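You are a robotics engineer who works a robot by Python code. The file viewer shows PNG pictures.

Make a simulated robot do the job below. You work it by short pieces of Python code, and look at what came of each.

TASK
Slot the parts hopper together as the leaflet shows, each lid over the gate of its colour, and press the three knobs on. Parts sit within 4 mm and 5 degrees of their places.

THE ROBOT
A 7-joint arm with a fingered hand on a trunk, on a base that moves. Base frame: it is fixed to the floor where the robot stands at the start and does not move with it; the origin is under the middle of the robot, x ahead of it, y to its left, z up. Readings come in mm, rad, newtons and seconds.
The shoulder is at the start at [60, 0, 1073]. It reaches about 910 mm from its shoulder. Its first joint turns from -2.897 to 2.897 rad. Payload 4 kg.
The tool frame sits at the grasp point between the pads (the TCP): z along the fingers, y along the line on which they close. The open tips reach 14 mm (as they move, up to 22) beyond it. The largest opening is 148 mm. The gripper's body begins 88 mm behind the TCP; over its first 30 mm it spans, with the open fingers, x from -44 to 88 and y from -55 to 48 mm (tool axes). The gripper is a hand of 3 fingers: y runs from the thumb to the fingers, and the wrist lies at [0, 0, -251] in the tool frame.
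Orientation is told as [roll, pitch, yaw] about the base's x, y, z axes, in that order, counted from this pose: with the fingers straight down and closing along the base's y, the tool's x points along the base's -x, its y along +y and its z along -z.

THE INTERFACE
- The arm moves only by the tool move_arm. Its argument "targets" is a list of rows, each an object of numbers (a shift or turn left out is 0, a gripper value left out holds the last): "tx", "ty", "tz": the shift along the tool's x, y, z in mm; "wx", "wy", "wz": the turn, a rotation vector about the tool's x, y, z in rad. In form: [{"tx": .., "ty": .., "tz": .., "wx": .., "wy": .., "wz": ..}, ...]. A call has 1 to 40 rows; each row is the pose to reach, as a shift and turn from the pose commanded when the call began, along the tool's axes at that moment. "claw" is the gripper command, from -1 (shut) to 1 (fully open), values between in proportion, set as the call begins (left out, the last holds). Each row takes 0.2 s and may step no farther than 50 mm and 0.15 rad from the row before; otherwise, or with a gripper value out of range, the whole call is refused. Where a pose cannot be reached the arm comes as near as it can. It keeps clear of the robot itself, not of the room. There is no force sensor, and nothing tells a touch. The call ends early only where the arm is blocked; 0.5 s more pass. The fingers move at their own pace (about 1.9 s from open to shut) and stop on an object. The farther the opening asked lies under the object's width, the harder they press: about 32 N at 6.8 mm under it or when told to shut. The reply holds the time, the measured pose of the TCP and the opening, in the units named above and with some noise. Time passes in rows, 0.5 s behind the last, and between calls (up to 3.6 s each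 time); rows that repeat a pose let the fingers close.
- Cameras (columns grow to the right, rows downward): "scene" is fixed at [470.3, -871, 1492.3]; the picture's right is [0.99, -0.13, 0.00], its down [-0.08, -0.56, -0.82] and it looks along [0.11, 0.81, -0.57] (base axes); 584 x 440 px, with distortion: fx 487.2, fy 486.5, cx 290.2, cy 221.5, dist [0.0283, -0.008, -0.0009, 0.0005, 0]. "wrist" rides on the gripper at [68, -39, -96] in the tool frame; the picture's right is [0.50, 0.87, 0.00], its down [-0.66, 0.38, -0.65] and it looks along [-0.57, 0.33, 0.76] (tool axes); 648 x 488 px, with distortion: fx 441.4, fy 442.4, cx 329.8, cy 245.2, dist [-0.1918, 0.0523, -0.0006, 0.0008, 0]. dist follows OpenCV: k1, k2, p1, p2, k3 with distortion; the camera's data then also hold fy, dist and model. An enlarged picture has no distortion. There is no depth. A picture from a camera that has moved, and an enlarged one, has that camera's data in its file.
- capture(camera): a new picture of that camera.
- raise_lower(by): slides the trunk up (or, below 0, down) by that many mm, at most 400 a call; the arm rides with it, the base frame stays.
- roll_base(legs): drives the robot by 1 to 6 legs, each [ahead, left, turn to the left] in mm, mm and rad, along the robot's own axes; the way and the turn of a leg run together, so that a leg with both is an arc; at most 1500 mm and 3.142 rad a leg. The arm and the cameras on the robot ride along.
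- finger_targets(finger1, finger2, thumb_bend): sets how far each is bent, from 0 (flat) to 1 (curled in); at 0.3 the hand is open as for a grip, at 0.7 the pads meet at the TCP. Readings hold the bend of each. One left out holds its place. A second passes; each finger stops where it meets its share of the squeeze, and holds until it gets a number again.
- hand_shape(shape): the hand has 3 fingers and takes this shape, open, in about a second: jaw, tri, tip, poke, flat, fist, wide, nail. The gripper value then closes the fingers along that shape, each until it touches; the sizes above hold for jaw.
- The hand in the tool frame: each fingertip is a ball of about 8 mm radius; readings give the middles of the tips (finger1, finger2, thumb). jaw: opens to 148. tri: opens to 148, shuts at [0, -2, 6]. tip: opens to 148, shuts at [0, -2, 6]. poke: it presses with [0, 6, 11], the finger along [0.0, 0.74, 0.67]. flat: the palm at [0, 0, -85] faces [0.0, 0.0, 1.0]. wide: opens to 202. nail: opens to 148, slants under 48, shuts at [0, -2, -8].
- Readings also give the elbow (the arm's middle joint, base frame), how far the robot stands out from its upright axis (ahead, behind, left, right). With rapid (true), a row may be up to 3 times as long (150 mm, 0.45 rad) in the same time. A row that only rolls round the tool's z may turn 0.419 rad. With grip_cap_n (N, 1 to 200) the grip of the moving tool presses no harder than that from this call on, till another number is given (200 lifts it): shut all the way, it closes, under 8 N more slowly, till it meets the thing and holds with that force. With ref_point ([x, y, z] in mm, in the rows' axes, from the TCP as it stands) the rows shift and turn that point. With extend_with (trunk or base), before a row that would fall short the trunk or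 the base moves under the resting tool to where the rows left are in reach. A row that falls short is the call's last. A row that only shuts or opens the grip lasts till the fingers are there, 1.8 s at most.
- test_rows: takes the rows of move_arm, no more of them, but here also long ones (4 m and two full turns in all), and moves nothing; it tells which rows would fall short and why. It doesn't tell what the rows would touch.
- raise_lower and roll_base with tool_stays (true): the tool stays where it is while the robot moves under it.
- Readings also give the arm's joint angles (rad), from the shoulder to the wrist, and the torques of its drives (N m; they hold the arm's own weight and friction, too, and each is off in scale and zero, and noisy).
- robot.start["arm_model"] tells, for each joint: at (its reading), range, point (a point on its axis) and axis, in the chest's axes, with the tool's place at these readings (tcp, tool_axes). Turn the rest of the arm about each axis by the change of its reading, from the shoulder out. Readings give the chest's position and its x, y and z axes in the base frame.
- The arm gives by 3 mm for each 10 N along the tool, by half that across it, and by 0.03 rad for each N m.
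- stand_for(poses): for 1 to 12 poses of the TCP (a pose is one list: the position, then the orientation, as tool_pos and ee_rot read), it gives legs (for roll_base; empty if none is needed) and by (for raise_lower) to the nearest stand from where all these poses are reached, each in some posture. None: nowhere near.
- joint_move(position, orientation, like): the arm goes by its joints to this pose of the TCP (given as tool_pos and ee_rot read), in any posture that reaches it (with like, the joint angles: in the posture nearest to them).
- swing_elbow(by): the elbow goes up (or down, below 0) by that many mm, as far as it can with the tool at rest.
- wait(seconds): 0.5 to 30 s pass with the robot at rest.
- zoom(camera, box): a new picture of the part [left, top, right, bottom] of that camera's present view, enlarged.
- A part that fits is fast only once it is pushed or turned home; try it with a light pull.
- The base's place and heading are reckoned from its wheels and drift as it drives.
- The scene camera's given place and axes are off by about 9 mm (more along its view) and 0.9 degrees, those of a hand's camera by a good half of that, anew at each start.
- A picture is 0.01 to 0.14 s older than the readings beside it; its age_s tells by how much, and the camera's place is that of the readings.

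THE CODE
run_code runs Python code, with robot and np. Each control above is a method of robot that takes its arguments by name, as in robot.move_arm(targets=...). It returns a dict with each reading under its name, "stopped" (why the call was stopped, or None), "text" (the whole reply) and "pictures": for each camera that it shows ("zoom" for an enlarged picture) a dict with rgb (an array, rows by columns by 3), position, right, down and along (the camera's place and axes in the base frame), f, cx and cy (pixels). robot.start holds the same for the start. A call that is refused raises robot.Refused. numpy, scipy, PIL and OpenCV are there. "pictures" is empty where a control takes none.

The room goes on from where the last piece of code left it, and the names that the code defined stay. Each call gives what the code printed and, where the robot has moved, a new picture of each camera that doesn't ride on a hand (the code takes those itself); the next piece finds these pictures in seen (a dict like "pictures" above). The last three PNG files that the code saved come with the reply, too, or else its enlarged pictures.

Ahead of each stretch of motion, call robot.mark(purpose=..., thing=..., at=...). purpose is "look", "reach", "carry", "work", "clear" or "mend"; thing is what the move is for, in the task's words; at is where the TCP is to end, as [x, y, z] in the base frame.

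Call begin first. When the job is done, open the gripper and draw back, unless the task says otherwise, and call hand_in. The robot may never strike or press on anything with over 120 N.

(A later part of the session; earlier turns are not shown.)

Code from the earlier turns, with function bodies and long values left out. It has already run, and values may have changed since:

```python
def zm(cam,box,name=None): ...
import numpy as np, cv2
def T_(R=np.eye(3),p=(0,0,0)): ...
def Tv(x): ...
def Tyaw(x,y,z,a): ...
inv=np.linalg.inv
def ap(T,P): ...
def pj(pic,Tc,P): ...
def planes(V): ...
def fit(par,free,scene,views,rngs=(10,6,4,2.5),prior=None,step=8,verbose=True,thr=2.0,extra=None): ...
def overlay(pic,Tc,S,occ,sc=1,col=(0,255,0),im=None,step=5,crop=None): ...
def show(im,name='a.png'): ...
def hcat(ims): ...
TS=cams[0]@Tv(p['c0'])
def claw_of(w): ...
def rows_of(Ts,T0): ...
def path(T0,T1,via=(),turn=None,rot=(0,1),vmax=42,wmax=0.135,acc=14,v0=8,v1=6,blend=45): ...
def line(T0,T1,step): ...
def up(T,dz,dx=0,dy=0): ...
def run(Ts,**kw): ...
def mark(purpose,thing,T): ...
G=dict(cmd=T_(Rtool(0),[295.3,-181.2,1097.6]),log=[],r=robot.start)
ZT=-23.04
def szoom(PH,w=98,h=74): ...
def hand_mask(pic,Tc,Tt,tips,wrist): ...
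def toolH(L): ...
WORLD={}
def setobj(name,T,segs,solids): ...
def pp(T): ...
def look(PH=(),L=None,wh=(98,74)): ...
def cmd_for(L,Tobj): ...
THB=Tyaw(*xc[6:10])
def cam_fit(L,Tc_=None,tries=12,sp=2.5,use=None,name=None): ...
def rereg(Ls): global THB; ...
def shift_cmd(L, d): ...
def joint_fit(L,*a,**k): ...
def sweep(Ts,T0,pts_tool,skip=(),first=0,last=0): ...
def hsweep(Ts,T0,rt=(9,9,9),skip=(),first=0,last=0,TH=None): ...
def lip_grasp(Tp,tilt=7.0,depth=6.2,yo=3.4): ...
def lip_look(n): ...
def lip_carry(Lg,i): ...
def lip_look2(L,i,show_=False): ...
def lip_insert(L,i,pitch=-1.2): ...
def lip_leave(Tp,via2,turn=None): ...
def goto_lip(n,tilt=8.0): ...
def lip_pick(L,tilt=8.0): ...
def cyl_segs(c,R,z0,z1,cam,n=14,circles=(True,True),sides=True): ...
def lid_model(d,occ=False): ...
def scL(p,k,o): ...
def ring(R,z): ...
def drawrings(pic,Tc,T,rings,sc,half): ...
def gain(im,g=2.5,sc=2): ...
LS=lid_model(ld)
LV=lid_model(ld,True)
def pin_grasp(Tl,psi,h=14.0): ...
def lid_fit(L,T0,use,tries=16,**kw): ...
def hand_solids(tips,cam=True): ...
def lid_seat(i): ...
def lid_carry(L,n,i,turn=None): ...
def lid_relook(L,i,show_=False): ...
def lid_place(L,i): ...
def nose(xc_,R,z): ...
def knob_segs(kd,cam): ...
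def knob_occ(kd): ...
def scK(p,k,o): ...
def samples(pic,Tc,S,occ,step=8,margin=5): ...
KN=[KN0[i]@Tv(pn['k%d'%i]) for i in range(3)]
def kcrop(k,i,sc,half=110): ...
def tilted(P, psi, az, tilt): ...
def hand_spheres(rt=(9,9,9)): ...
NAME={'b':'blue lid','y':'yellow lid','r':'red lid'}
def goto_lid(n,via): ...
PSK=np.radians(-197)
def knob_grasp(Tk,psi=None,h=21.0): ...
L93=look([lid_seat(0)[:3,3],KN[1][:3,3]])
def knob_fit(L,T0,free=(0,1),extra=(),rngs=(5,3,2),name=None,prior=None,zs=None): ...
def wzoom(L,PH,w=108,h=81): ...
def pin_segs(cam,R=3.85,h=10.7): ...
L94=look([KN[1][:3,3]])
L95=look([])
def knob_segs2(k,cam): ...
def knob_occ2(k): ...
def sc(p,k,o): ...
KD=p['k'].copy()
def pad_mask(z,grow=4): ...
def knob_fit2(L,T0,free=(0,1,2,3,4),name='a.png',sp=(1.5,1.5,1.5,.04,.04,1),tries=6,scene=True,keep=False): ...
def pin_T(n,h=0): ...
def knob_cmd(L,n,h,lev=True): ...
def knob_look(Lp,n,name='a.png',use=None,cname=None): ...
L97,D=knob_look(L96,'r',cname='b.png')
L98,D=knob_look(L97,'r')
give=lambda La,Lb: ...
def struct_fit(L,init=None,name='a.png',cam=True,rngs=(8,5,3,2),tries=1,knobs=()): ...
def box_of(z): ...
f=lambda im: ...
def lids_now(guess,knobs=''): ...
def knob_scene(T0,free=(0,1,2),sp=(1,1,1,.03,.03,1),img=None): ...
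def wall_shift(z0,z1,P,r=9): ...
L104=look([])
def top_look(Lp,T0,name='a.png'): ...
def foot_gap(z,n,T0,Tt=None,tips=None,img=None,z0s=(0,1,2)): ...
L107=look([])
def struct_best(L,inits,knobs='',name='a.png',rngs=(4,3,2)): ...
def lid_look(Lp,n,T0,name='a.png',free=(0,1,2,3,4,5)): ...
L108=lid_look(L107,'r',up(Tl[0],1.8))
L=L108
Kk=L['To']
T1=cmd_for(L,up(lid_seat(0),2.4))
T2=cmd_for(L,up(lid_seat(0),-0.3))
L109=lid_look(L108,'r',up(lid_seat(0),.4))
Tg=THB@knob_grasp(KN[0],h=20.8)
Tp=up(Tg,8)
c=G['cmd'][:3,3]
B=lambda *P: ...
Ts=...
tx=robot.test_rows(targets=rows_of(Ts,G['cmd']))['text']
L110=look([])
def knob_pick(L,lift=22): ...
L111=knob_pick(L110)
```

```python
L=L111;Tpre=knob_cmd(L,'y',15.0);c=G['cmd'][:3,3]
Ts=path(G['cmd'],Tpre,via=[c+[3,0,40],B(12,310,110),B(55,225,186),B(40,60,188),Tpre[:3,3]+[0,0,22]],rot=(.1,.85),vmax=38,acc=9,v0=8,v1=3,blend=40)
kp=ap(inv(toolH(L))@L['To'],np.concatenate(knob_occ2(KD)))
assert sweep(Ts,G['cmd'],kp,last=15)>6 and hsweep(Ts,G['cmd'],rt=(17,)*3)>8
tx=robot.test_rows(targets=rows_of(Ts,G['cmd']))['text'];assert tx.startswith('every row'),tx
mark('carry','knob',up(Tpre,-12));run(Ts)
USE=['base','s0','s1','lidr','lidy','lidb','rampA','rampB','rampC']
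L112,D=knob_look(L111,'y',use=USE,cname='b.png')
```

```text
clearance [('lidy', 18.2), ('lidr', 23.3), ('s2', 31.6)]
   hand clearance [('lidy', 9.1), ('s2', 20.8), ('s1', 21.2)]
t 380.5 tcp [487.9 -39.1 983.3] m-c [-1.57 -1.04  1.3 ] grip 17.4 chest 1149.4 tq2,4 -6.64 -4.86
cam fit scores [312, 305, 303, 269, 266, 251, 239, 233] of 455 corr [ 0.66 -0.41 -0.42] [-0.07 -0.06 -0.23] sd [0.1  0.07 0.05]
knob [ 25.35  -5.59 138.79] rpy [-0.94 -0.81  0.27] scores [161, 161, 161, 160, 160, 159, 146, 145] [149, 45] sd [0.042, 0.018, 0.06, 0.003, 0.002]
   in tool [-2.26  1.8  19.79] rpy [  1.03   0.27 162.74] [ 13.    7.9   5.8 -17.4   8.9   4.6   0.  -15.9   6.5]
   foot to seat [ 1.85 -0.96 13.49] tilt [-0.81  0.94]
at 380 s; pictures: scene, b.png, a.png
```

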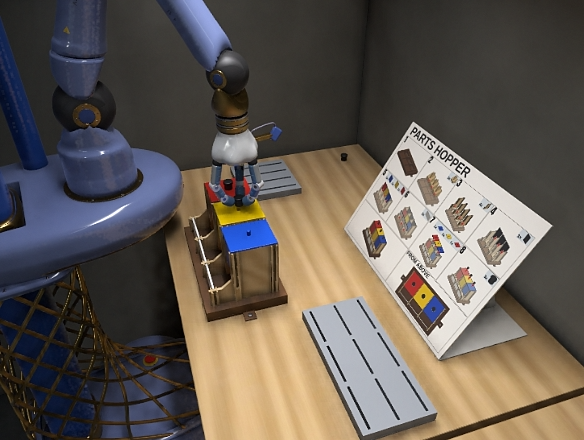

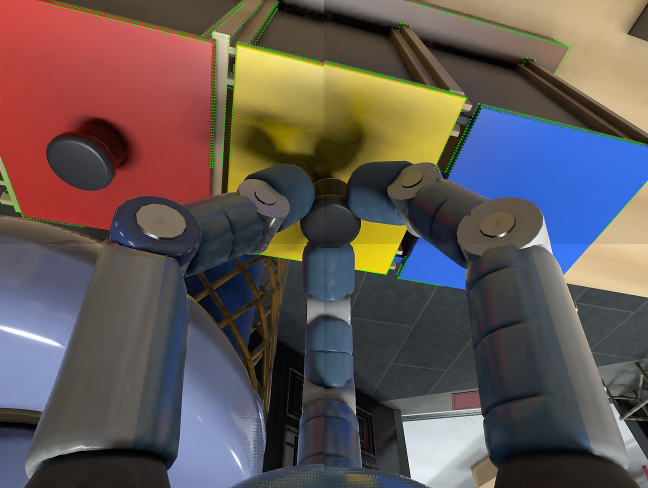

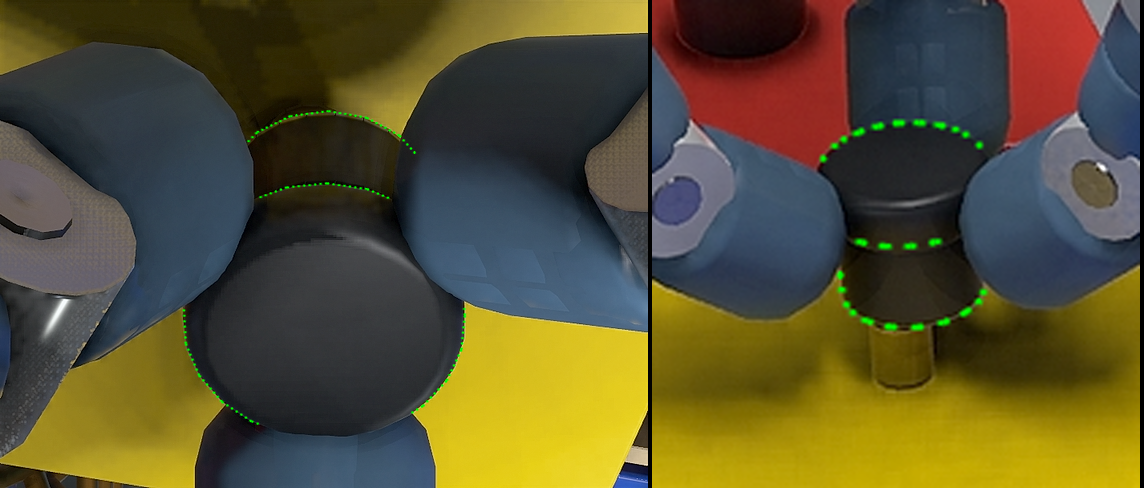

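```python
def refit_lid(L,n):
    Kc=inv(L['Tc'])@L['To'];o=WORLD.pop('lid'+n);L['sz']=[szoom(o['T'][:3,3])]
    hand_mask(L['sz'][0],TS,toolH(L),L['r']['fingertips'],False)
    try: joint_fit(L,o['T'],LS,LV,use=[m for m in USE if m in WORLD],tries=8,spread=(.6,.6,.4,.005,.005,.008),Tc0=L['Tc'],showit=False)
    finally: WORLD['lid'+n]=o
    print('   lid to seat',pp(inv(lid_seat('ryb'.index(n)))@L['To']),'moved',L['To'][:3,3]-o['T'][:3,3]);setobj('lid'+n,L['To'],LS,LV)
    knob_fit2(L,L['Tc']@Kc,keep=True,name=None,tries=4,sp=(1.,1.,1.,.03,.03,1));D=L['To'][:3,3]-pin_T(n)[:3,3];print('   foot to seat',D);return D
D=refit_lid(L112,'y')
T=knob_cmd(L112,'y',11.8);print(pp(inv(G['cmd'])@T))
run(line(G['cmd'],T,1.5))
L113,D=knob_look(L112,'y',use=USE)
```

```text
fit  [180, 180, 180, 180, 180, obj in ['65/65', '89/89', '10/11', '16/16', '114/122'] | [ 23.35  -4.47 125.43] rpy [0.22 0.06 0.27]
   lid to seat [ 1.21 -4.47  0.12] rpy [0.22 0.06 0.27] moved [-0.16  0.17  0.13]
knob [ 25.23  -5.49 138.78] rpy [-0.84 -0.78  0.32] scores [160, 159, 159, 144] [150, 45] sd [0.044, 0.017, 0.061, 0.003, 0.002]
   in tool [-2.29  1.77 19.81] rpy [  0.91   0.31 162.74] [ 13.    7.9   5.8 -17.4   8.9   4.6   0.  -15.9   6.5]
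   foot to seat [ 1.88 -1.02 13.35]
[-1.78 -0.22  1.54] rpy [ 0.57 -1.    0.01]
t 381.3 tcp [485.2 -38.1 981.6] m-c [-2.54 -0.46  1.16] grip 17.4 chest 1149.4 tq2,4 -7.37 -4.36
cam fit scores [331, 330, 328, 296, 258, 223, 129, 123] of 434 corr [-0.28 -1.67 -1.  ] [-0.05  0.06 -0.4 ] sd [0.09 0.07 0.05]
knob [ 23.4   -4.45 137.48] rpy [-0.44 -0.14  0.36] scores [162, 160, 159, 158, 156, 155, 141, 140] [149, 45] sd [0.042, 0.017, 0.059, 0.003, 0.002]
   in tool [-2.2   1.82 19.76] rpy [  1.23   0.23 162.74] [ 13.    7.9   5.8 -17.4   8.9   4.6   0.  -15.9   6.5]
   foot to seat [ 0.05  0.02 12.05] tilt [-0.14  0.44]
at 381 s; pictures: scene, a.png
```

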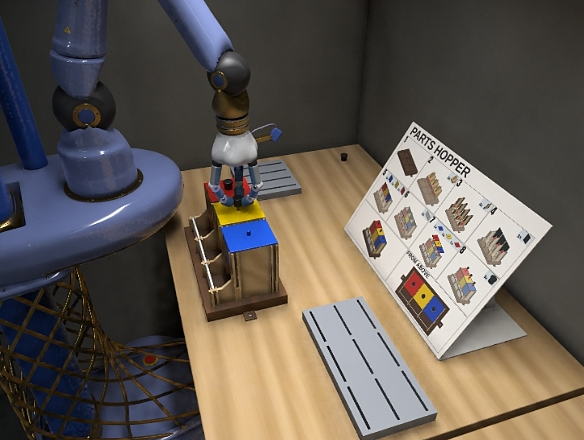

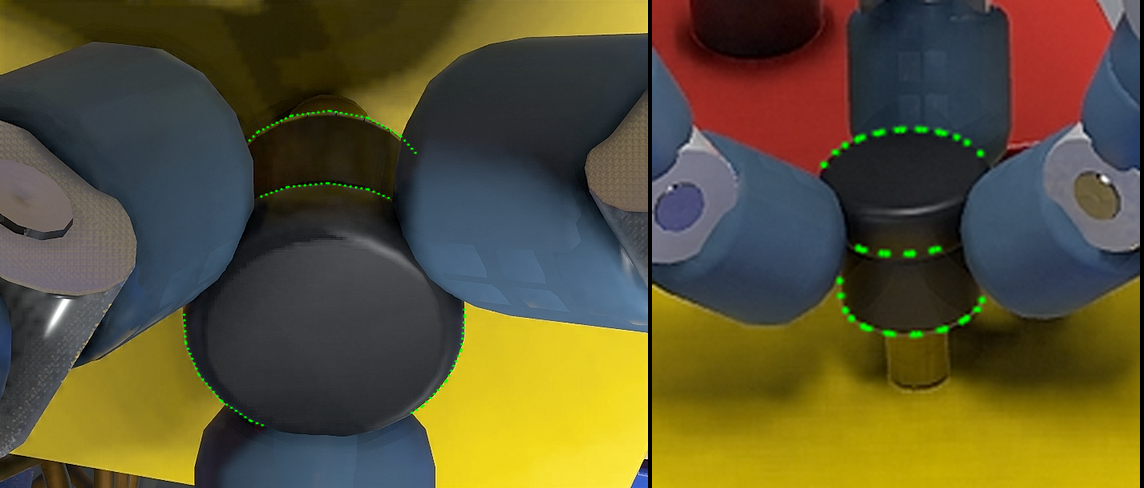

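```python
T=shift_cmd(L113,[-D[0],-D[1],-1.0-D[2]])
mark('work','knob',up(T,2))
run(line(G['cmd'],T,1.9))
L114,D=knob_look(L113,'y',use=USE);print(L114['r']['joint torques'],'give',give(L114,L113))
```

```text
t 383.2 tcp [486.3 -37.8 969.9] m-c [-1.4  -0.13  2.51] grip 17.9 chest 1149.4 tq2,4 -6.33 -3.81
cam fit scores [310, 310, 284, 282, 263, 223, 165, 158] of 421 corr [-0.46 -1.34 -0.17] [-0.11  0.43 -0.23] sd [0.11 0.07 0.06]
knob [ 23.3   -4.41 125.89] rpy [ 0.11 -0.28  0.35] scores [151, 149, 149, 149, 149, 148, 148, 145] [145, 43] sd [0.048, 0.018, 0.068, 0.004, 0.002]
   in tool [-2.02  1.89 19.02] rpy [  0.43   0.1  162.73] [ 13.7   7.6   4.6 -16.5   9.2   4.9   0.  -14.2   6.6]
   foot to seat [-0.05  0.06  0.46] tilt [-0.28 -0.11]
[0.7, -6.33, -0.64, -3.81, 0.13, -0.14, 0.02] give 0.7121487927919645
at 383 s; pictures: scene, a.png
```

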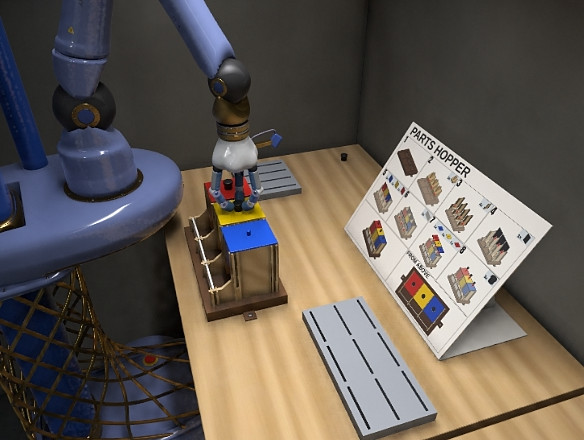

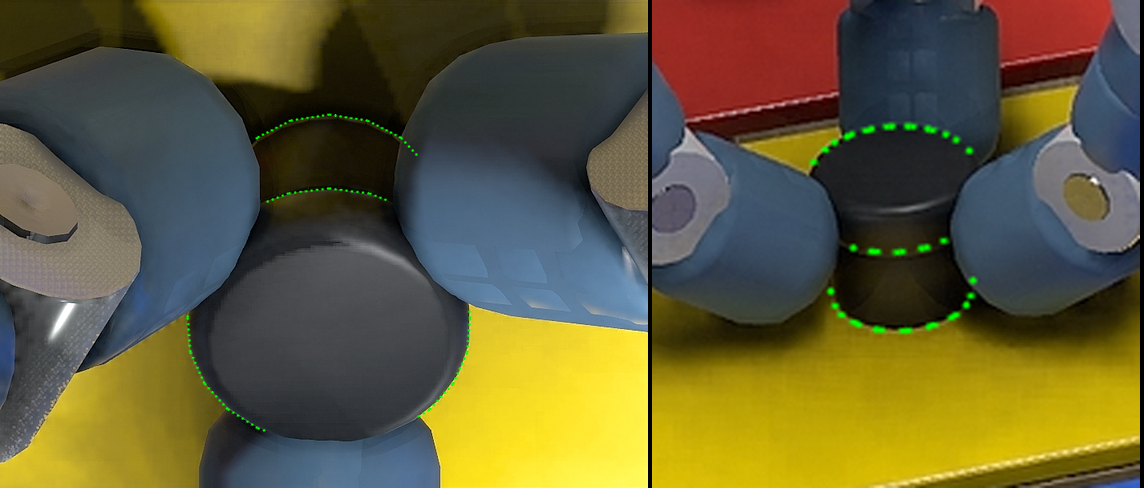

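```python
T=shift_cmd(L114,[0,0,1.45+2.4])
mark('work','knob',T)
run(line(G['cmd'],T,1.4))
L115=lid_look(L114,'y',up(WORLD['lidy']['T'],2.2))
```

```text
t 384.2 tcp [486.6 -38.2 971.7] m-c [-1.1  -0.53  0.46] grip 17.5 chest 1149.4 tq2,4 -7.35 -4.75
 fit  [167, 167, 167, 167, 167, obj in ['65/66', '90/97', '14/14', '21/21', '92/114'] | [ 23.54  -4.3  126.76] rpy [0.76 1.02 0.43]
   lid to seat [ 1.41 -4.29  1.45] rpy [0.76 1.02 0.43]
knob [ 23.49  -4.25 127.33] rpy [1.05 0.78 0.43] scores [156, 156, 156, 155, 155, 153] [150, 45] sd [0.049, 0.02, 0.072, 0.003, 0.002]
   in tool [-2.14  1.75 19.69] rpy [ -0.58   1.15 162.73] [ 13.7   8.6   6.2 -16.5   9.2   4.9  -0.4 -15.    5.8]
   knob on lid [-0.06  0.05  0.57] rpy [ 0.29 -0.24 -0.  ]
at 384 s; pictures: scene, b.png, a.png
```

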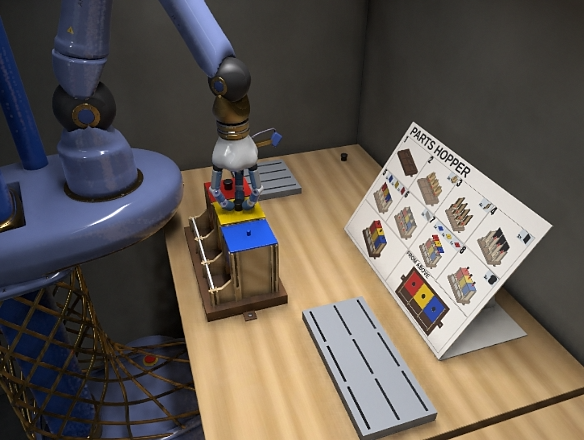

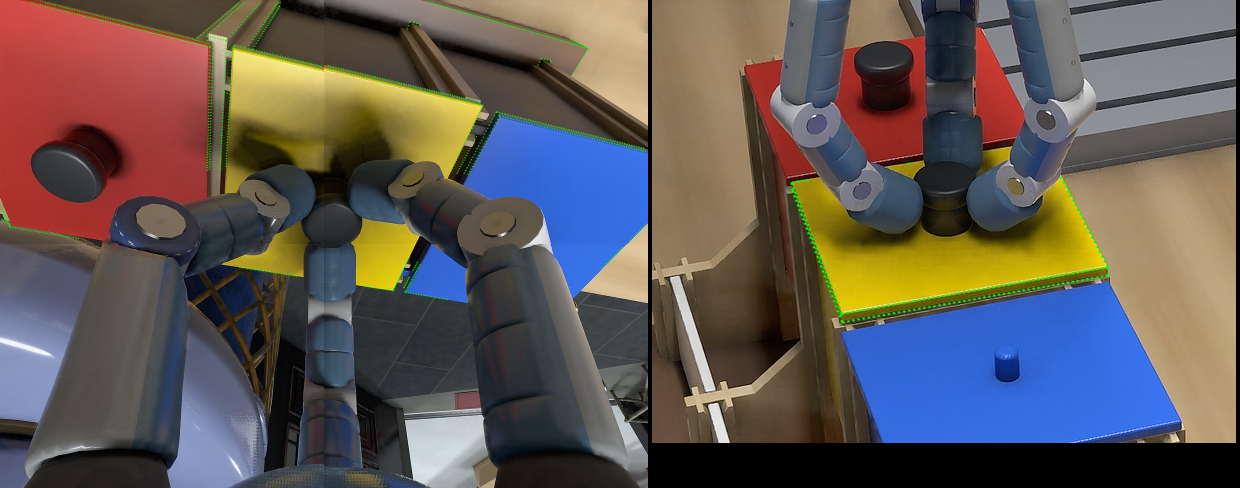

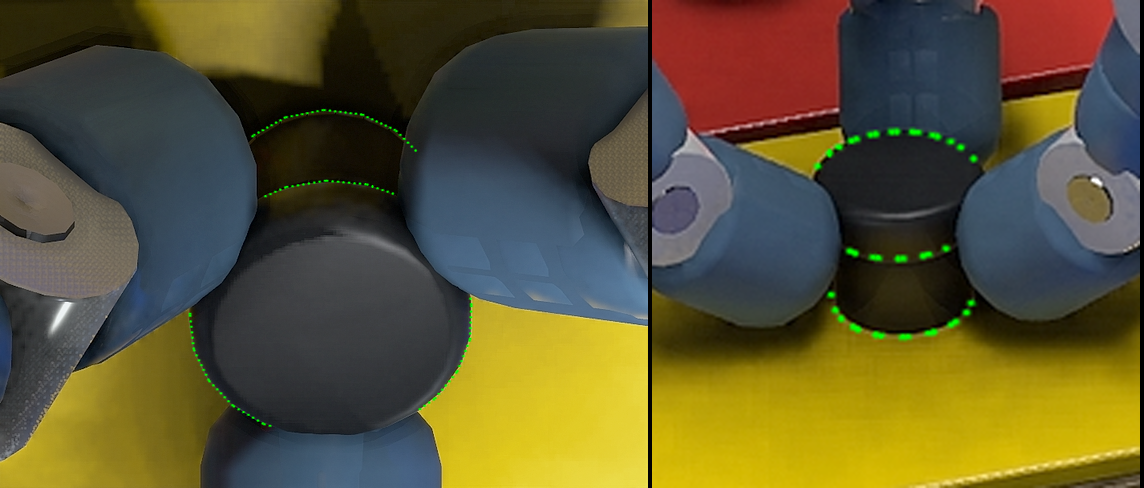

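```python
def lid_centre(L,n,h=2.0,dv=0.3):
    i='ryb'.index(n);Kk=L['To'];L['To']=L['Tl'];S=up(lid_seat(i),0,0.2,dv)
    T1=cmd_for(L,up(S,h));T2=cmd_for(L,up(S,-0.4));L['To']=Kk;print(pp(inv(G['cmd'])@T1))
    mark('mend',NAME[n],T2);run(line(G['cmd'],T1,1.7)+line(T1,T2,1.4))
    return lid_look(L,n,up(lid_seat(i),.35))
L116=lid_centre(L115,'y')
```

```text
[-2.9  -4.19 -0.54] rpy [-0.42  1.21  0.41]
t 385.8 tcp [484.3 -33.4 971.4] m-c [-0.95 -0.21  1.93] grip 18.1 chest 1149.4 tq2,4 -6.75 -4.87
 fit  [160, 160, 160, 153, 153, obj in ['66/67', '95/95', '14/14', '20/20', '77/111'] | [ 22.97   0.16 125.93] rpy [0.26 0.22 0.33]
   lid to seat [0.84 0.17 0.62] rpy [0.26 0.22 0.33]
knob [ 22.95   0.2  126.57] rpy [ 0.72 -0.06  0.33] scores [160, 158, 157, 157, 155, 153] [152, 45] sd [0.043, 0.018, 0.061, 0.003, 0.002]
   in tool [-2.13  1.7  19.81] rpy [ -0.84   0.86 162.14] [ 13.7   8.6   6.2 -16.5   9.2   4.9  -0.4 -15.    5.8]
   knob on lid [-0.03  0.04  0.65] rpy [ 0.47 -0.28 -0.  ]
at 386 s; pictures: scene, b.png, a.png
```

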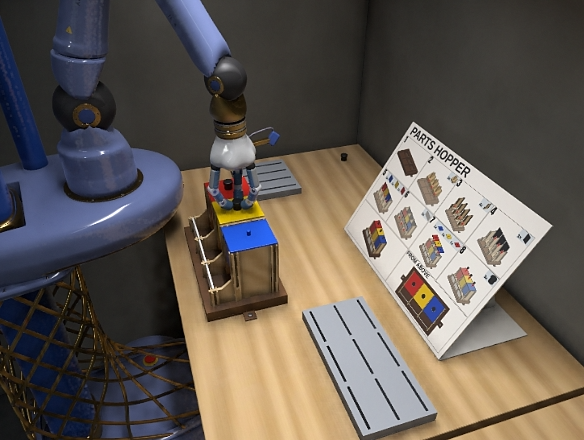

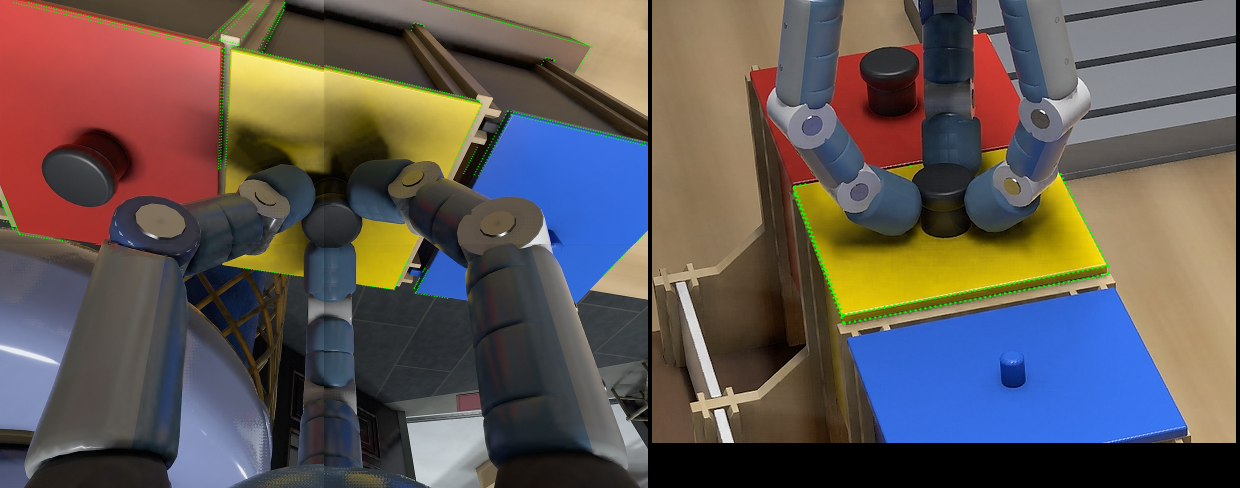

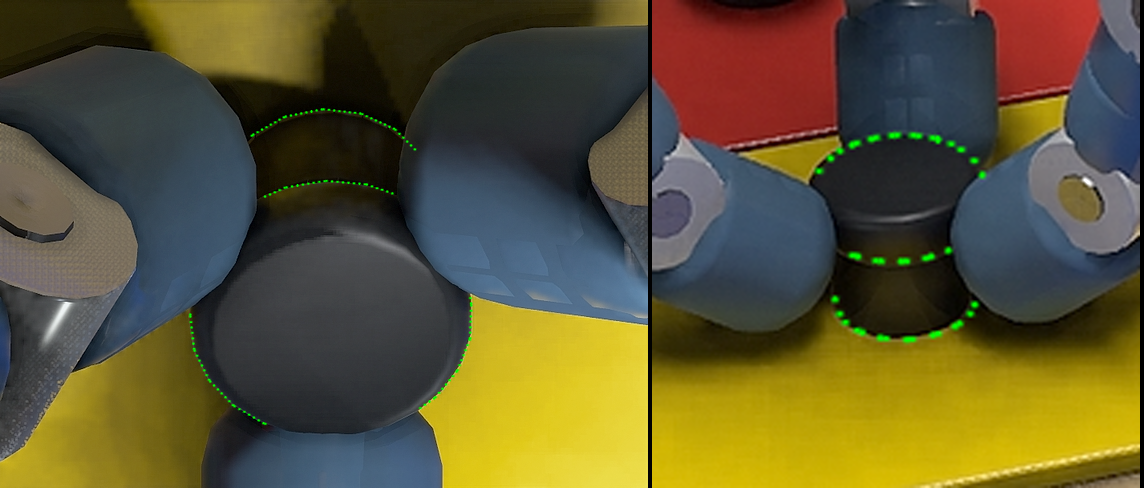

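```python
def top_press(L,n,over=8.5):
    K=L['To'];T0_=shift_cmd(L,(knob_grasp(Tyaw(*K[:3,3],0),h=18.8+15.3)@T_(p=[0,0.2,0]))[:3,3]-toolH(L)[:3,3]);print('to contact',pp(inv(G['cmd'])@T0_))
    mark('work','knob',T0_);c=G['cmd'].copy()
    run([up(c,.3)],claw=claw_of(36),grip_cap_n=10)
    run(path(G['cmd'],up(T0_,6),vmax=8,acc=3,v0=4,v1=4))
    L1=look([]);cam_fit(L1,tries=8,sp=1.0,use=USE);knob_fit2(L1,K,name=None,tries=4,sp=(1,1,1,.02,.02,1))
    K=L1['To'];T0_=shift_cmd(L1,(knob_grasp(Tyaw(*K[:3,3],0),h=18.8+15.3)@T_(p=[0,0.2,0]))[:3,3]-toolH(L1)[:3,3]);print('to contact',pp(inv(G['cmd'])@T0_))
    assert (inv(G['cmd'])@T0_)[2,3]>3
    run([up(T0_,4.5),up(T0_,3.5),up(T0_,2)]+line(up(T0_,2),up(T0_,-over),2.2),claw=-0.985)
    return L1,top_look(L1,WORLD['lid'+n]['T'])
L117,L118=top_press(L116,'y')
```

```text
to contact [ -1.59   1.7  -14.3 ] rpy [-0.  0.  0.]
t 387.0 tcp [484.4 -33.3 971.2] m-c [-0.85 -0.11  1.43] grip 35.2 chest 1149.4 tq2,4 -6.84 -4.38
t 388.1 tcp [483.4 -34.1 991.1] m-c [0.17 0.71 1.38] grip 35.6 chest 1149.4 tq2,4 -5.81 -4.78
cam fit scores [282, 282, 240, 229, 226, 177, 153, 141] of 385 corr [ 0.02 -3.58  1.1 ] [-0.4   0.02 -0.31] sd [0.1  0.09 0.05]
knob [ 22.35  -0.01 126.19] rpy [0.25 0.35 0.33] scores [247, 246, 246, 246] [232, 74] sd [0.033, 0.015, 0.054, 0.002, 0.003]
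   in tool [-1.21  0.98 40.45] rpy [ -0.33   1.23 162.2 ] [ 22.   12.8   6.4 -22.8  12.7   5.4   0.2 -25.1   6.6]
to contact [-0.7   1.11  6.35] rpy [-0.  0.  0.]
t 390.2 tcp [481.5 -35.6 984.1] m-c [-1.01  0.18  9.25] grip 4.3 chest 1149.0 tq2,4 -0.84 -0.26
cam fit scores [208, 195, 188, 174, 172, 169, 167, 166] of 278 corr [-1.28 -2.42  0.46] [-0.06  0.4   0.16] sd [0.1  0.09 0.05]
   tool [ 21.97  -0.93 157.22] rpy [  0.12   1.62 162.5 ] give 5.4 [  8.    4.7   6.4 -11.4   6.3   6.5   0.4  -9.9   6.3] [0.98, -0.84, -0.33, -0.26, 0.2, -0.26, 0.06]
   knob over lid [(40, [-1.59, 0.67]), (40, [-1.59, 0.67]), (41, [-1.6, 0.68])]
at 390 s; pictures: scene, a.png
```

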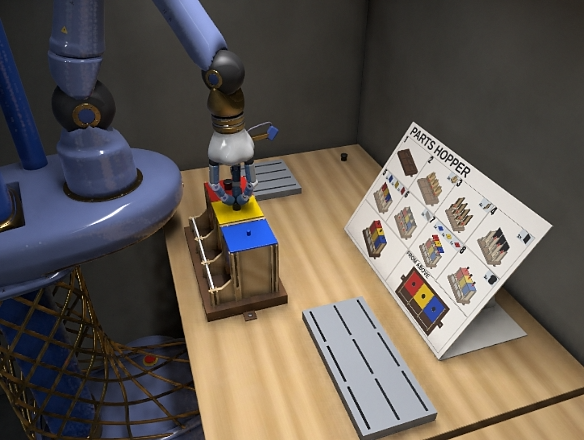

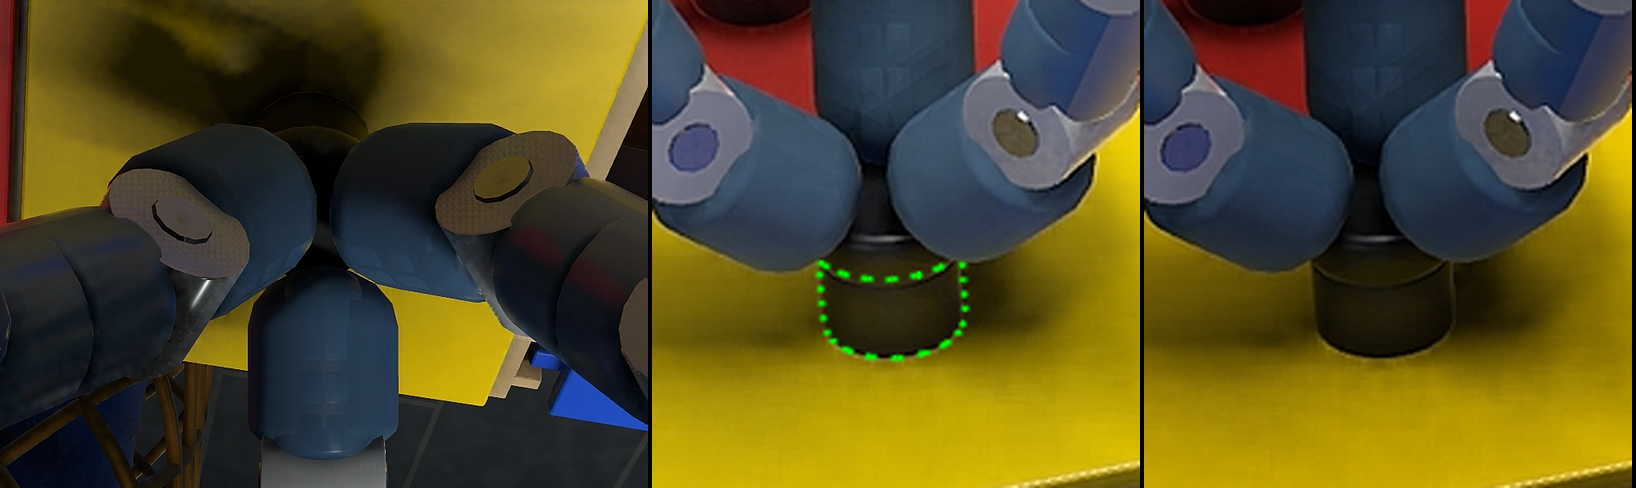

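```python
T=shift_cmd(L118,[0,0,15.0])
mark('clear','knob',T)
run(line(G['cmd'],T,4.0))
z=zm('scene',[290,110,420,208])
def unp(pic,uv,zz=ZT):
    d=TS[:3,:3]@np.array([(uv[0]-pic['cx'])/pic['f'],(uv[1]-pic['cy'])/pic['f'],1]);return TS[:3,3]+d*(zz-TS[2,3])/d[2]
print(pj(z,TS,KN[2][:3,3][None]),unp(z,pj(z,TS,KN[2][:3,3][None])[0]))
show((255*(z['rgb']/255.)**.6).astype(np.uint8),'a.png');Zc=z
```

```text
t 391.5 tcp [482.6 -36.  992.4] m-c [ 0.09 -0.22  2.55] grip 0.0 chest 1147.1 tq2,4 -5.81 -4.84
[[241.42 224.42]] [439.26 386.64 -23.88]
at 391 s; pictures: scene, a.png
```

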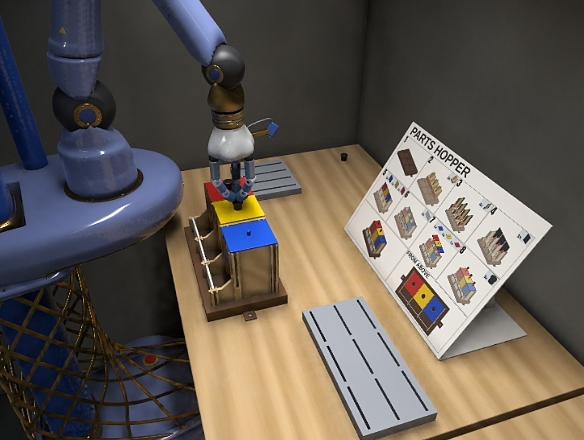

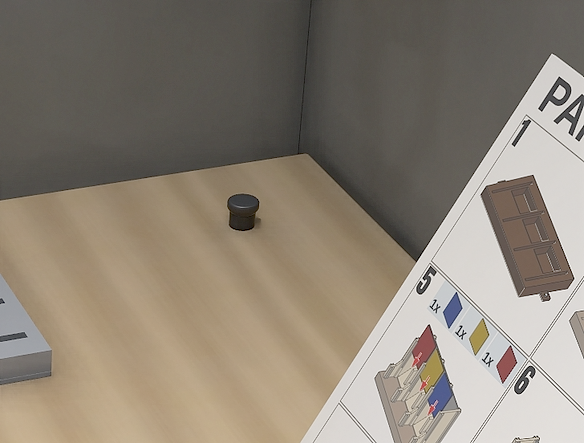

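```python
for uv in ((307,153),(0,200),(416,259)): print(uv,unp(Zc,uv).round(0),ap(THB,unp(Zc,uv)).round(0))
print('knob',ap(THB,KN[2][:3,3]).round(0))
P=KN[2][:3,3]+[0,0,20.8];c=G['cmd']
for ps in (-197,-250,-130):
  for az in (-160.5,):
    for t in (8,10,11,12,13,14):
        Tg=THB@tilted(P,np.radians(ps),np.radians(az),t)
        Ts=[up(c,35),Tg@T_(p=[0,0,-60]),Tg@T_(p=[0,0,-20]),Tg,up(Tg,-2)]
        tx=robot.test_rows(targets=rows_of(Ts,c))['text'];print(ps,t,'ok' if tx.startswith('every') else tx[:230].replace('\n',' '))
```

```text
(307, 153) [528. 473. -24.] [890. 525. 800.]
(0, 200) [294. 473. -24.] [660. 481. 800.]
(416, 259) [530. 305. -24.] [924. 360. 800.]
knob [819. 423. 800.]
-197 8 would fall short: row 2, 3, 4, 5 (row 2: the arm is stretched; short by 6.0 mm and 0.0 rad; no clear posture reaches the last pose from here; it does with the base 100.0 mm ahead and 0.0 to the left; it does with the tool turned b
-197 10 would fall short: row 3, 4, 5 (row 3: the arm is stretched; short by 8.0 mm and 0.0 rad; no clear posture reaches the last pose from here; it does with the base 100.0 mm ahead and 0.0 to the left; it does with the tool turned by [
-197 11 would fall short: row 4, 5 (row 4: the arm is stretched; short by 8.0 mm and 0.0 rad; the last pose is in reach with the trunk moved by -50.0 mm; with extend_with the robot looks for a place from which the rows are in reach) finge
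-197 12 ok
-197 13 ok
-197 14 ok
-250 8 would fall short: row 2, 3, 4, 5 (row 2: joint 7 at its end (1 is at the shoulder); short by 8.0 mm and 0.017 rad; no clear posture reaches the last pose from here; it does with the base 100.0 mm ahead and 0.0 to the left; it does
-250 10 would fall short: row 3, 4, 5 (row 3: joint 7 at its end (1 is at the shoulder); short by 5.0 mm and 0.0 rad; no clear posture reaches the last pose from here; it does with the base 100.0 mm ahead and 0.0 to the left; it does with
-250 11 would fall short: row 4, 5 (row 4: joint 7 at its end (1 is at the shoulder); short by 14.0 mm and 0.0 rad; the last pose is in reach with the trunk moved by -50.0 mm; with extend_with the robot looks for a place from which the ro
-250 12 ok
-250 13 ok
-250 14 ok
-130 8 would fall short: row 2, 3, 4, 5 (row 2: the arm is stretched; short by 5.0 mm and 0.017 rad; no clear posture reaches the last pose from here; it does with the base 100.0 mm ahead and 0.0 to the left; it does with the tool turned
-130 10 would fall short: row 3, 4, 5 (row 3: the arm is stretched; short by 9.0 mm and 0.0 rad; no clear posture reaches the last pose from here; it does with the base 100.0 mm ahead and 0.0 to the left; it does with the tool turned by [
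-130 11 would fall short: row 4, 5 (row 4: the arm is stretched; short by 10.0 mm and 0.0 rad; the last pose is in reach with the trunk moved by -50.0 mm; with extend_with the robot looks for a place from which the rows are in reach) fing
-130 12 ok
-130 13 ok
-130 14 ok
at 391 s; pictures: scene
```

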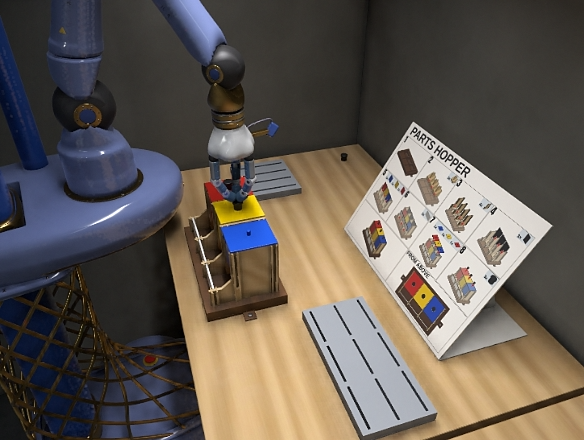

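```python
rereg([L104,L107,L108,L109,L112,L113,L115,L116,L117])
setobj('lidy',up(WORLD['lidy']['T'],-.3,-1.5,0),LS,list(LV)+knob_occ2(KD))
def far_grasp(K,h=17.2): return tilted(K[:3,3]+[0,0,h],PSK,np.radians(-160.5),14)@T_(p=[0,0,-5.8])
Tg=THB@far_grasp(KN[2]);Tp=up(Tg,20)@T_(p=[0,0,-3]);c=G['cmd'][:3,3]
Ts=path(G['cmd'],Tp,via=[c+[6,4,18],B(150,110,178),(Tp@T_(p=[0,0,-55]))[:3,3]],rot=(.1,.75),vmax=42,acc=10,v0=6,v1=4,blend=50)
assert hsweep(Ts,G['cmd'],rt=(25,)*3,first=25,last=5)>6
tx=robot.test_rows(targets=rows_of(Ts+[Tg],G['cmd']))['text'];assert tx.startswith('every row'),tx
cam=np.array([ap(inv(THB)@T,[89,-51,-110.]) for T in Ts]);print(len(Ts),'camera corner max u,v',cam[:,:2].max(0))
print('camera to leaflet',sweep(Ts,G['cmd'],np.array([[89,-51,-110.],[68,-39,-90],[75,-65,-110],[95,-30,-110]])))
mark('reach','knob',Tg);run(Ts,claw=claw_of(35),grip_cap_n=12)
L119=look([]);cam_fit(L119,tries=14,sp=1.5,name='b.png')
knob_fit2(L119,KN[2],free=(0,1,2),sp=(3,3,2,.1,.1,1),scene=False,tries=12)
```

```text
THB [460.34 -39.54 824.03] 10.78
   hand clearance [('lidy', 21.0), ('lidr', 34.7), ('s1', 38.3)]
19 camera corner max u,v [509.33 398.79]
   clearance [('lidr', 122.6), ('lidy', 122.7), ('rampC', 124.5)]
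camera to leaflet 122.63988718334585
t 395.8 tcp [819.  419.3 846.5] m-c [ 1.29 -2.05  0.61] grip 35.0 chest 1147.2 tq2,4 -22.87 -6.04
cam fit scores [0, 0, 0, 0, 0, 0, 0, 0] of 0 corr [-0.  0.  0.] [0. 0. 0.] sd [2.99 2.99 2.99]
knob [438.73 386.14 -22.9 ] rpy [0. 0. 0.] scores [203, 203, 203, 203, 203, 201, 119, 97, 96, 92, 84, 84] [250] sd [0.037, 0.014, 0.112]
   in tool [-8.3   4.07 45.36] rpy [  4.07  13.38 163.2 ] [ 22.3  13.8   6.  -23.   13.    6.7   0.1 -24.5   5.8]
at 396 s; pictures: scene, b.png, a.png
```

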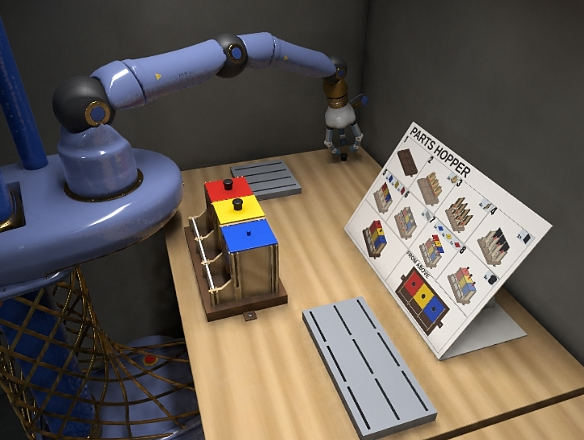

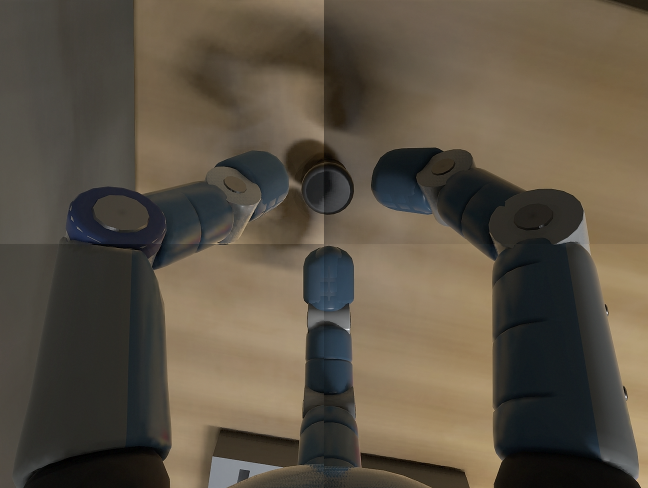

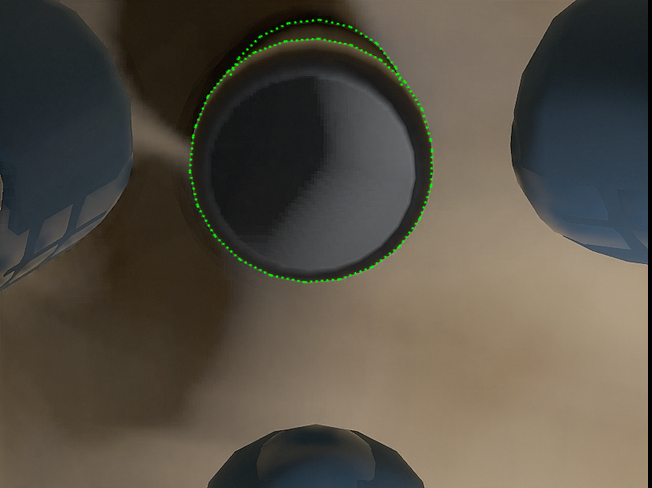

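```python
L=L119;K=L['To'];Tt=toolH(L)
d=K[:3,3]+[0,0,17.2]-ap(Tt,[-.6,.6,5.8]);print(d)
Tg=shift_cmd(L,d)
mark('reach','knob',Tg);run(path(G['cmd'],Tg,vmax=8,acc=3,v0=4,v1=2))
L120=look([]);L120['Tc']=L['Tc']@inv(L['Tr'])@L120['Tr']
knob_fit2(L120,K,free=(0,1,2),sp=(2,2,2,.1,.1,1),scene=False,tries=10)
Tt=toolH(L120);print('cap point in tool',ap(inv(Tt),L120['To'][:3,3]+[0,0,17.2]),'tips over table',[round(float(ap(Tt,np.array(t,float))[2]-L120['To'][2,3]),1) for t in L120['r']['fingertips']])
```

```text
[  1.01   1.78 -23.2 ]
t 396.9 tcp [820.3 421.2 823.6] m-c [ 1.93 -2.08  0.91] grip 35.0 chest 1147.2 tq2,4 -22.48 -6.53
knob [439.02 385.63 -23.61] rpy [0. 0. 0.] scores [224, 224, 224, 224, 224, 224, 224, 214, 93, 65] [285] sd [0.031, 0.012, 0.079]
   in tool [-4.42  2.65 21.76] rpy [  4.12  13.44 163.28] [ 22.3  13.8   6.  -23.   13.    6.7   0.1 -24.5   5.8]
cap point in tool [-0.95  0.32  5.07] tips over table [19.2, 9.5, 20.1]
at 397 s; pictures: scene, a.png
```

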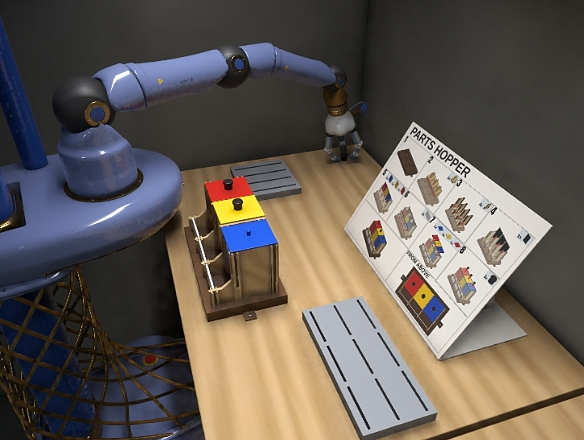

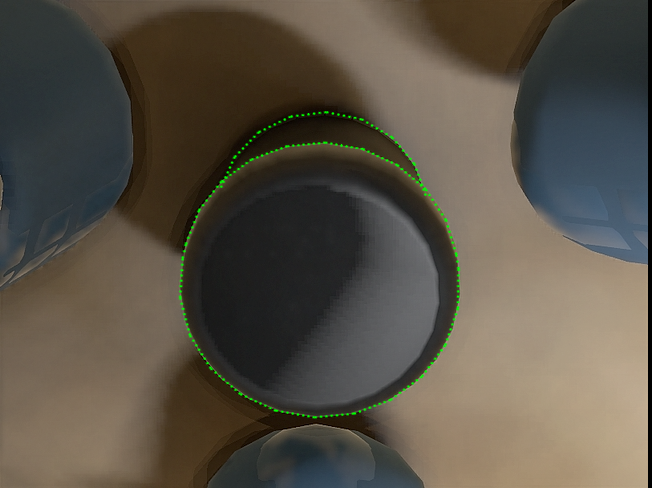

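```python
Tg=up(G['cmd'],0.3)
run([Tg],claw=-1,grip_cap_n=9)
T1=up(Tg,22,-4,-2.4)
mark('carry','knob',T1);run([Tg]+path(Tg,T1,vmax=10,acc=4,v0=3,v1=7))
L121=look([]);L121['Tc']=L120['Tc']@inv(L120['Tr'])@L121['Tr']
knob_fit2(L121,L121['Tc']@inv(L120['Tc'])@L120['To'],scene=False,sp=(3,3,2,.15,.15,1),tries=40)
s=szoom(L121['To'][:3,3]+[0,0,9],50,38);show((255*(s['rgb']/255.)**.6).astype(np.uint8),'b.png')
```

```text
t 398.3 tcp [820.4 421.2 823.7] m-c [ 2.03 -2.08  0.71] grip 18.0 chest 1147.2 tq2,4 -22.43 -6.35
t 399.5 tcp [815.7 418.1 844.4] m-c [ 1.33 -2.78 -0.59] grip 18.0 chest 1147.2 tq2,4 -21.91 -6.4
knob [434.87 383.42  -0.92] rpy [-3.42  3.98 -0.23] scores [116, 107, 98, 97, 97, 95, 95, 91, 90, 89, 83, 82, 81, 81, 76, 74, 72, 72, 70, 68, 65, 63, 63, 62, 60, 59, 54, 51, 50, 50, 48, 48, 46, 46, 40, 40, 39, 38, 35, 24] [155] sd [0.047, 0.018, 0.118, 0.002, 0.002]
   in tool [-3.98  3.47 21.78] rpy [  7.73  17.5  163.72] [ 14.7   7.7   5.3 -13.9   7.1   5.8   0.8 -15.8   6.4]
at 400 s; pictures: scene, a.png, b.png
```

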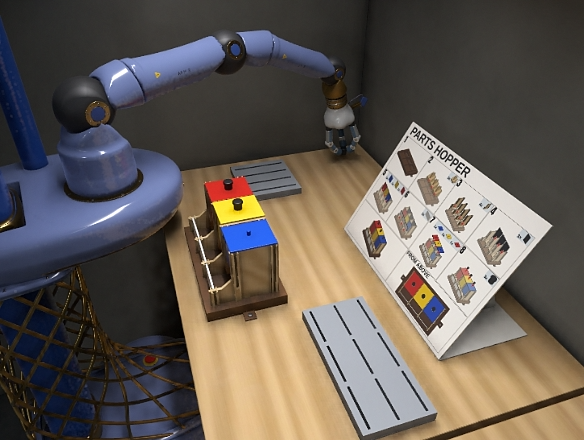

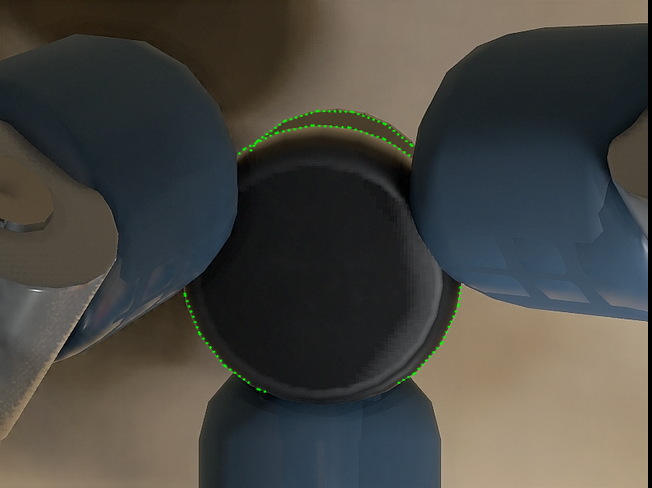

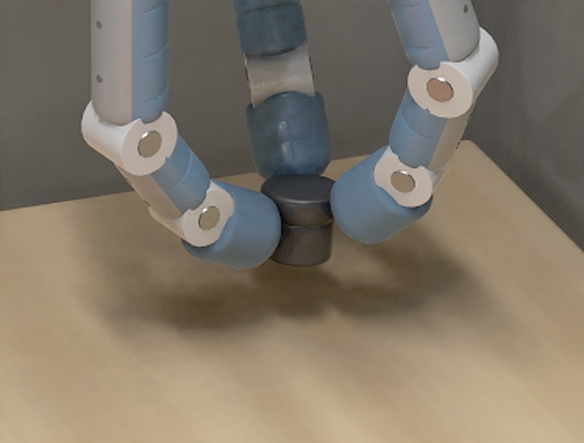

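```python
L122=look([]);L122['Tc']=L121['Tc']
knob_fit2(L122,L121['To'],scene=False,sp=(1,1,1,.05,.05,1),tries=12,name=None)
print([ap(inv(L122['To'])@toolH(L122),np.array(t,float)).round(1) for t in L122['r']['fingertips']])
z=szoom(L122['To'][:3,3]+[0,0,9]);z['mask']=pad_mask(z,1);T0=L122['To']
def sc(p,k,o):
    T=T0@Tv(p['o']);return TS,ap(T,knob_segs2(KD,ap(inv(T),TS[:3,3]))),[planes(ap(T,v)) for v in knob_occ2(KD)] if o else []
G['margin']=1
p=fit(dict(o=np.zeros(6)),[('o',[0,2,4])],sc,[z],rngs=(5,3,2),step=3);G['margin']=5;print(p['o'][:3],np.degrees(p['o'][3:]))
show(hcat([L121['kz'][0]['rgb'],L122['kz'][0]['rgb'],cv2.resize(np.asarray(overlay(z,*sc(p,0,1)))[161:281,232:352],(488,488),interpolation=cv2.INTER_CUBIC)]),'a.png')
```

```text
knob [435.05 383.17  -0.63] rpy [-4.55  3.67 -0.21] scores [129, 129, 129, 128, 128, 127, 126, 121, 120, 107, 90, 87] [150] sd [0.034, 0.014, 0.116, 0.002, 0.002]
   in tool [-3.68  3.61 21.52] rpy [  8.85  17.19 163.67] [ 14.7   7.7   5.3 -13.9   7.1   5.8   0.8 -15.8   6.4]
[array([ 11. , -12.1,  18.7]), array([-15. ,  -2.3,  11.6]), array([ 4.9, 14.5, 19.8])]
fit: ['23/28 in, med 0.31']
[-0.56  0.   -0.18] [0.   0.85 0.  ]
at 400 s; pictures: a.png
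```

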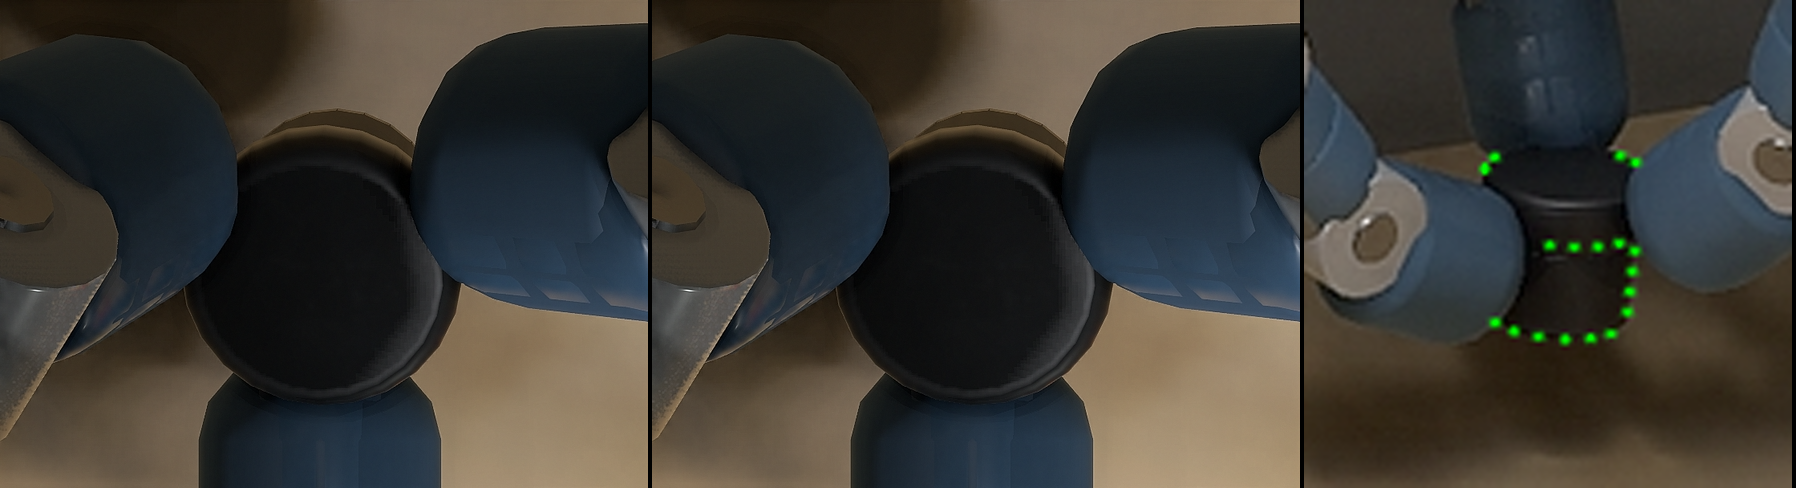

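```python
L=L122;Tpre=knob_cmd(L,'b',16.0);c=G['cmd'][:3,3]
Ts=path(G['cmd'],Tpre,via=[(G['cmd']@T_(p=[0,0,-55]))[:3,3],B(185,100,165),B(75,-75,186),Tpre[:3,3]+[0,0,22]],rot=(.2,.85),vmax=38,acc=8,v0=8,v1=3,blend=45)
kp=ap(inv(toolH(L))@L['To'],np.concatenate(knob_occ2(KD)))
assert sweep(Ts,G['cmd'],kp,last=15)>6 and hsweep(Ts,G['cmd'],rt=(17,)*3)>5
print('camera',sweep(Ts,G['cmd'],np.array([[89,-51,-110.],[68,-39,-90],[75,-65,-110],[95,-30,-110]])))
tx=robot.test_rows(targets=rows_of(Ts+[up(Tpre,-15)],G['cmd']))['text'];assert tx.startswith('every row'),tx
mark('carry','knob',up(Tpre,-13));run(Ts)
L123,D=knob_look(L122,'b',use=USE,cname='b.png')
D=refit_lid(L123,'b')
```

```text
clearance [('lidb', 18.8), ('s3', 32.1), ('pb2', 32.6)]
   hand clearance [('lidb', 8.1), ('s3', 18.7), ('pg2', 26.9)]
   clearance [('leaflet', 122.8), ('rampC', 130.8), ('rampA', 130.8)]
camera 122.82251197729212
t 404.4 tcp [ 498.9 -131.4  985.7] m-c [-2.84 -0.84  0.8 ] grip 17.0 chest 1147.2 tq2,4 -9.86 -4.6
cam fit scores [185, 167, 166, 153, 141, 139, 137, 135] of 224 corr [ 0.78 -0.83  1.85] [-0.22 -0.42 -0.03] sd [0.19 0.21 0.14]
knob [ 23.1  -95.96 140.18] rpy [ 6.69  2.17 -0.04] scores [65, 56, 55, 53, 38, 37, 36, 23] [60, 45] sd [0.054, 0.049, 0.107, 0.006, 0.019]
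   in tool [-2.12  2.33 21.63] rpy [  2.61  19.03 163.86] [ 14.7   7.7   5.3 -13.9   7.1   5.8   0.3 -14.8   5.2]
   foot to seat [ 0.99 -1.68 15.01] tilt [ 2.15 -6.67]
 fit  [162, 160, 125, 120, 106, obj in ['57/57', '79/80', '14/14', '22/22', '87/100'] | [ 19.16 -94.86 125.73] rpy [-0.58 -0.21 -0.26]
   lid to seat [-2.97 -8.67  0.43] rpy [-0.58 -0.21 -0.26] moved [-2.96 -0.57  0.56]
knob [ 23.04 -95.94 140.35] rpy [ 7.11  0.55 -0.3 ] scores [63, 62, 62, 61] [56, 40] sd [0.062, 0.051, 0.124, 0.007, 0.022]
   in tool [-2.21  2.28 22.25] rpy [  1.94  17.54 163.8 ] [ 14.7   7.7   5.3 -13.9   7.1   5.8   0.3 -14.8   5.2]
   foot to seat [ 3.89 -1.08 14.62]
at 404 s; pictures: scene, b.png, a.png
```

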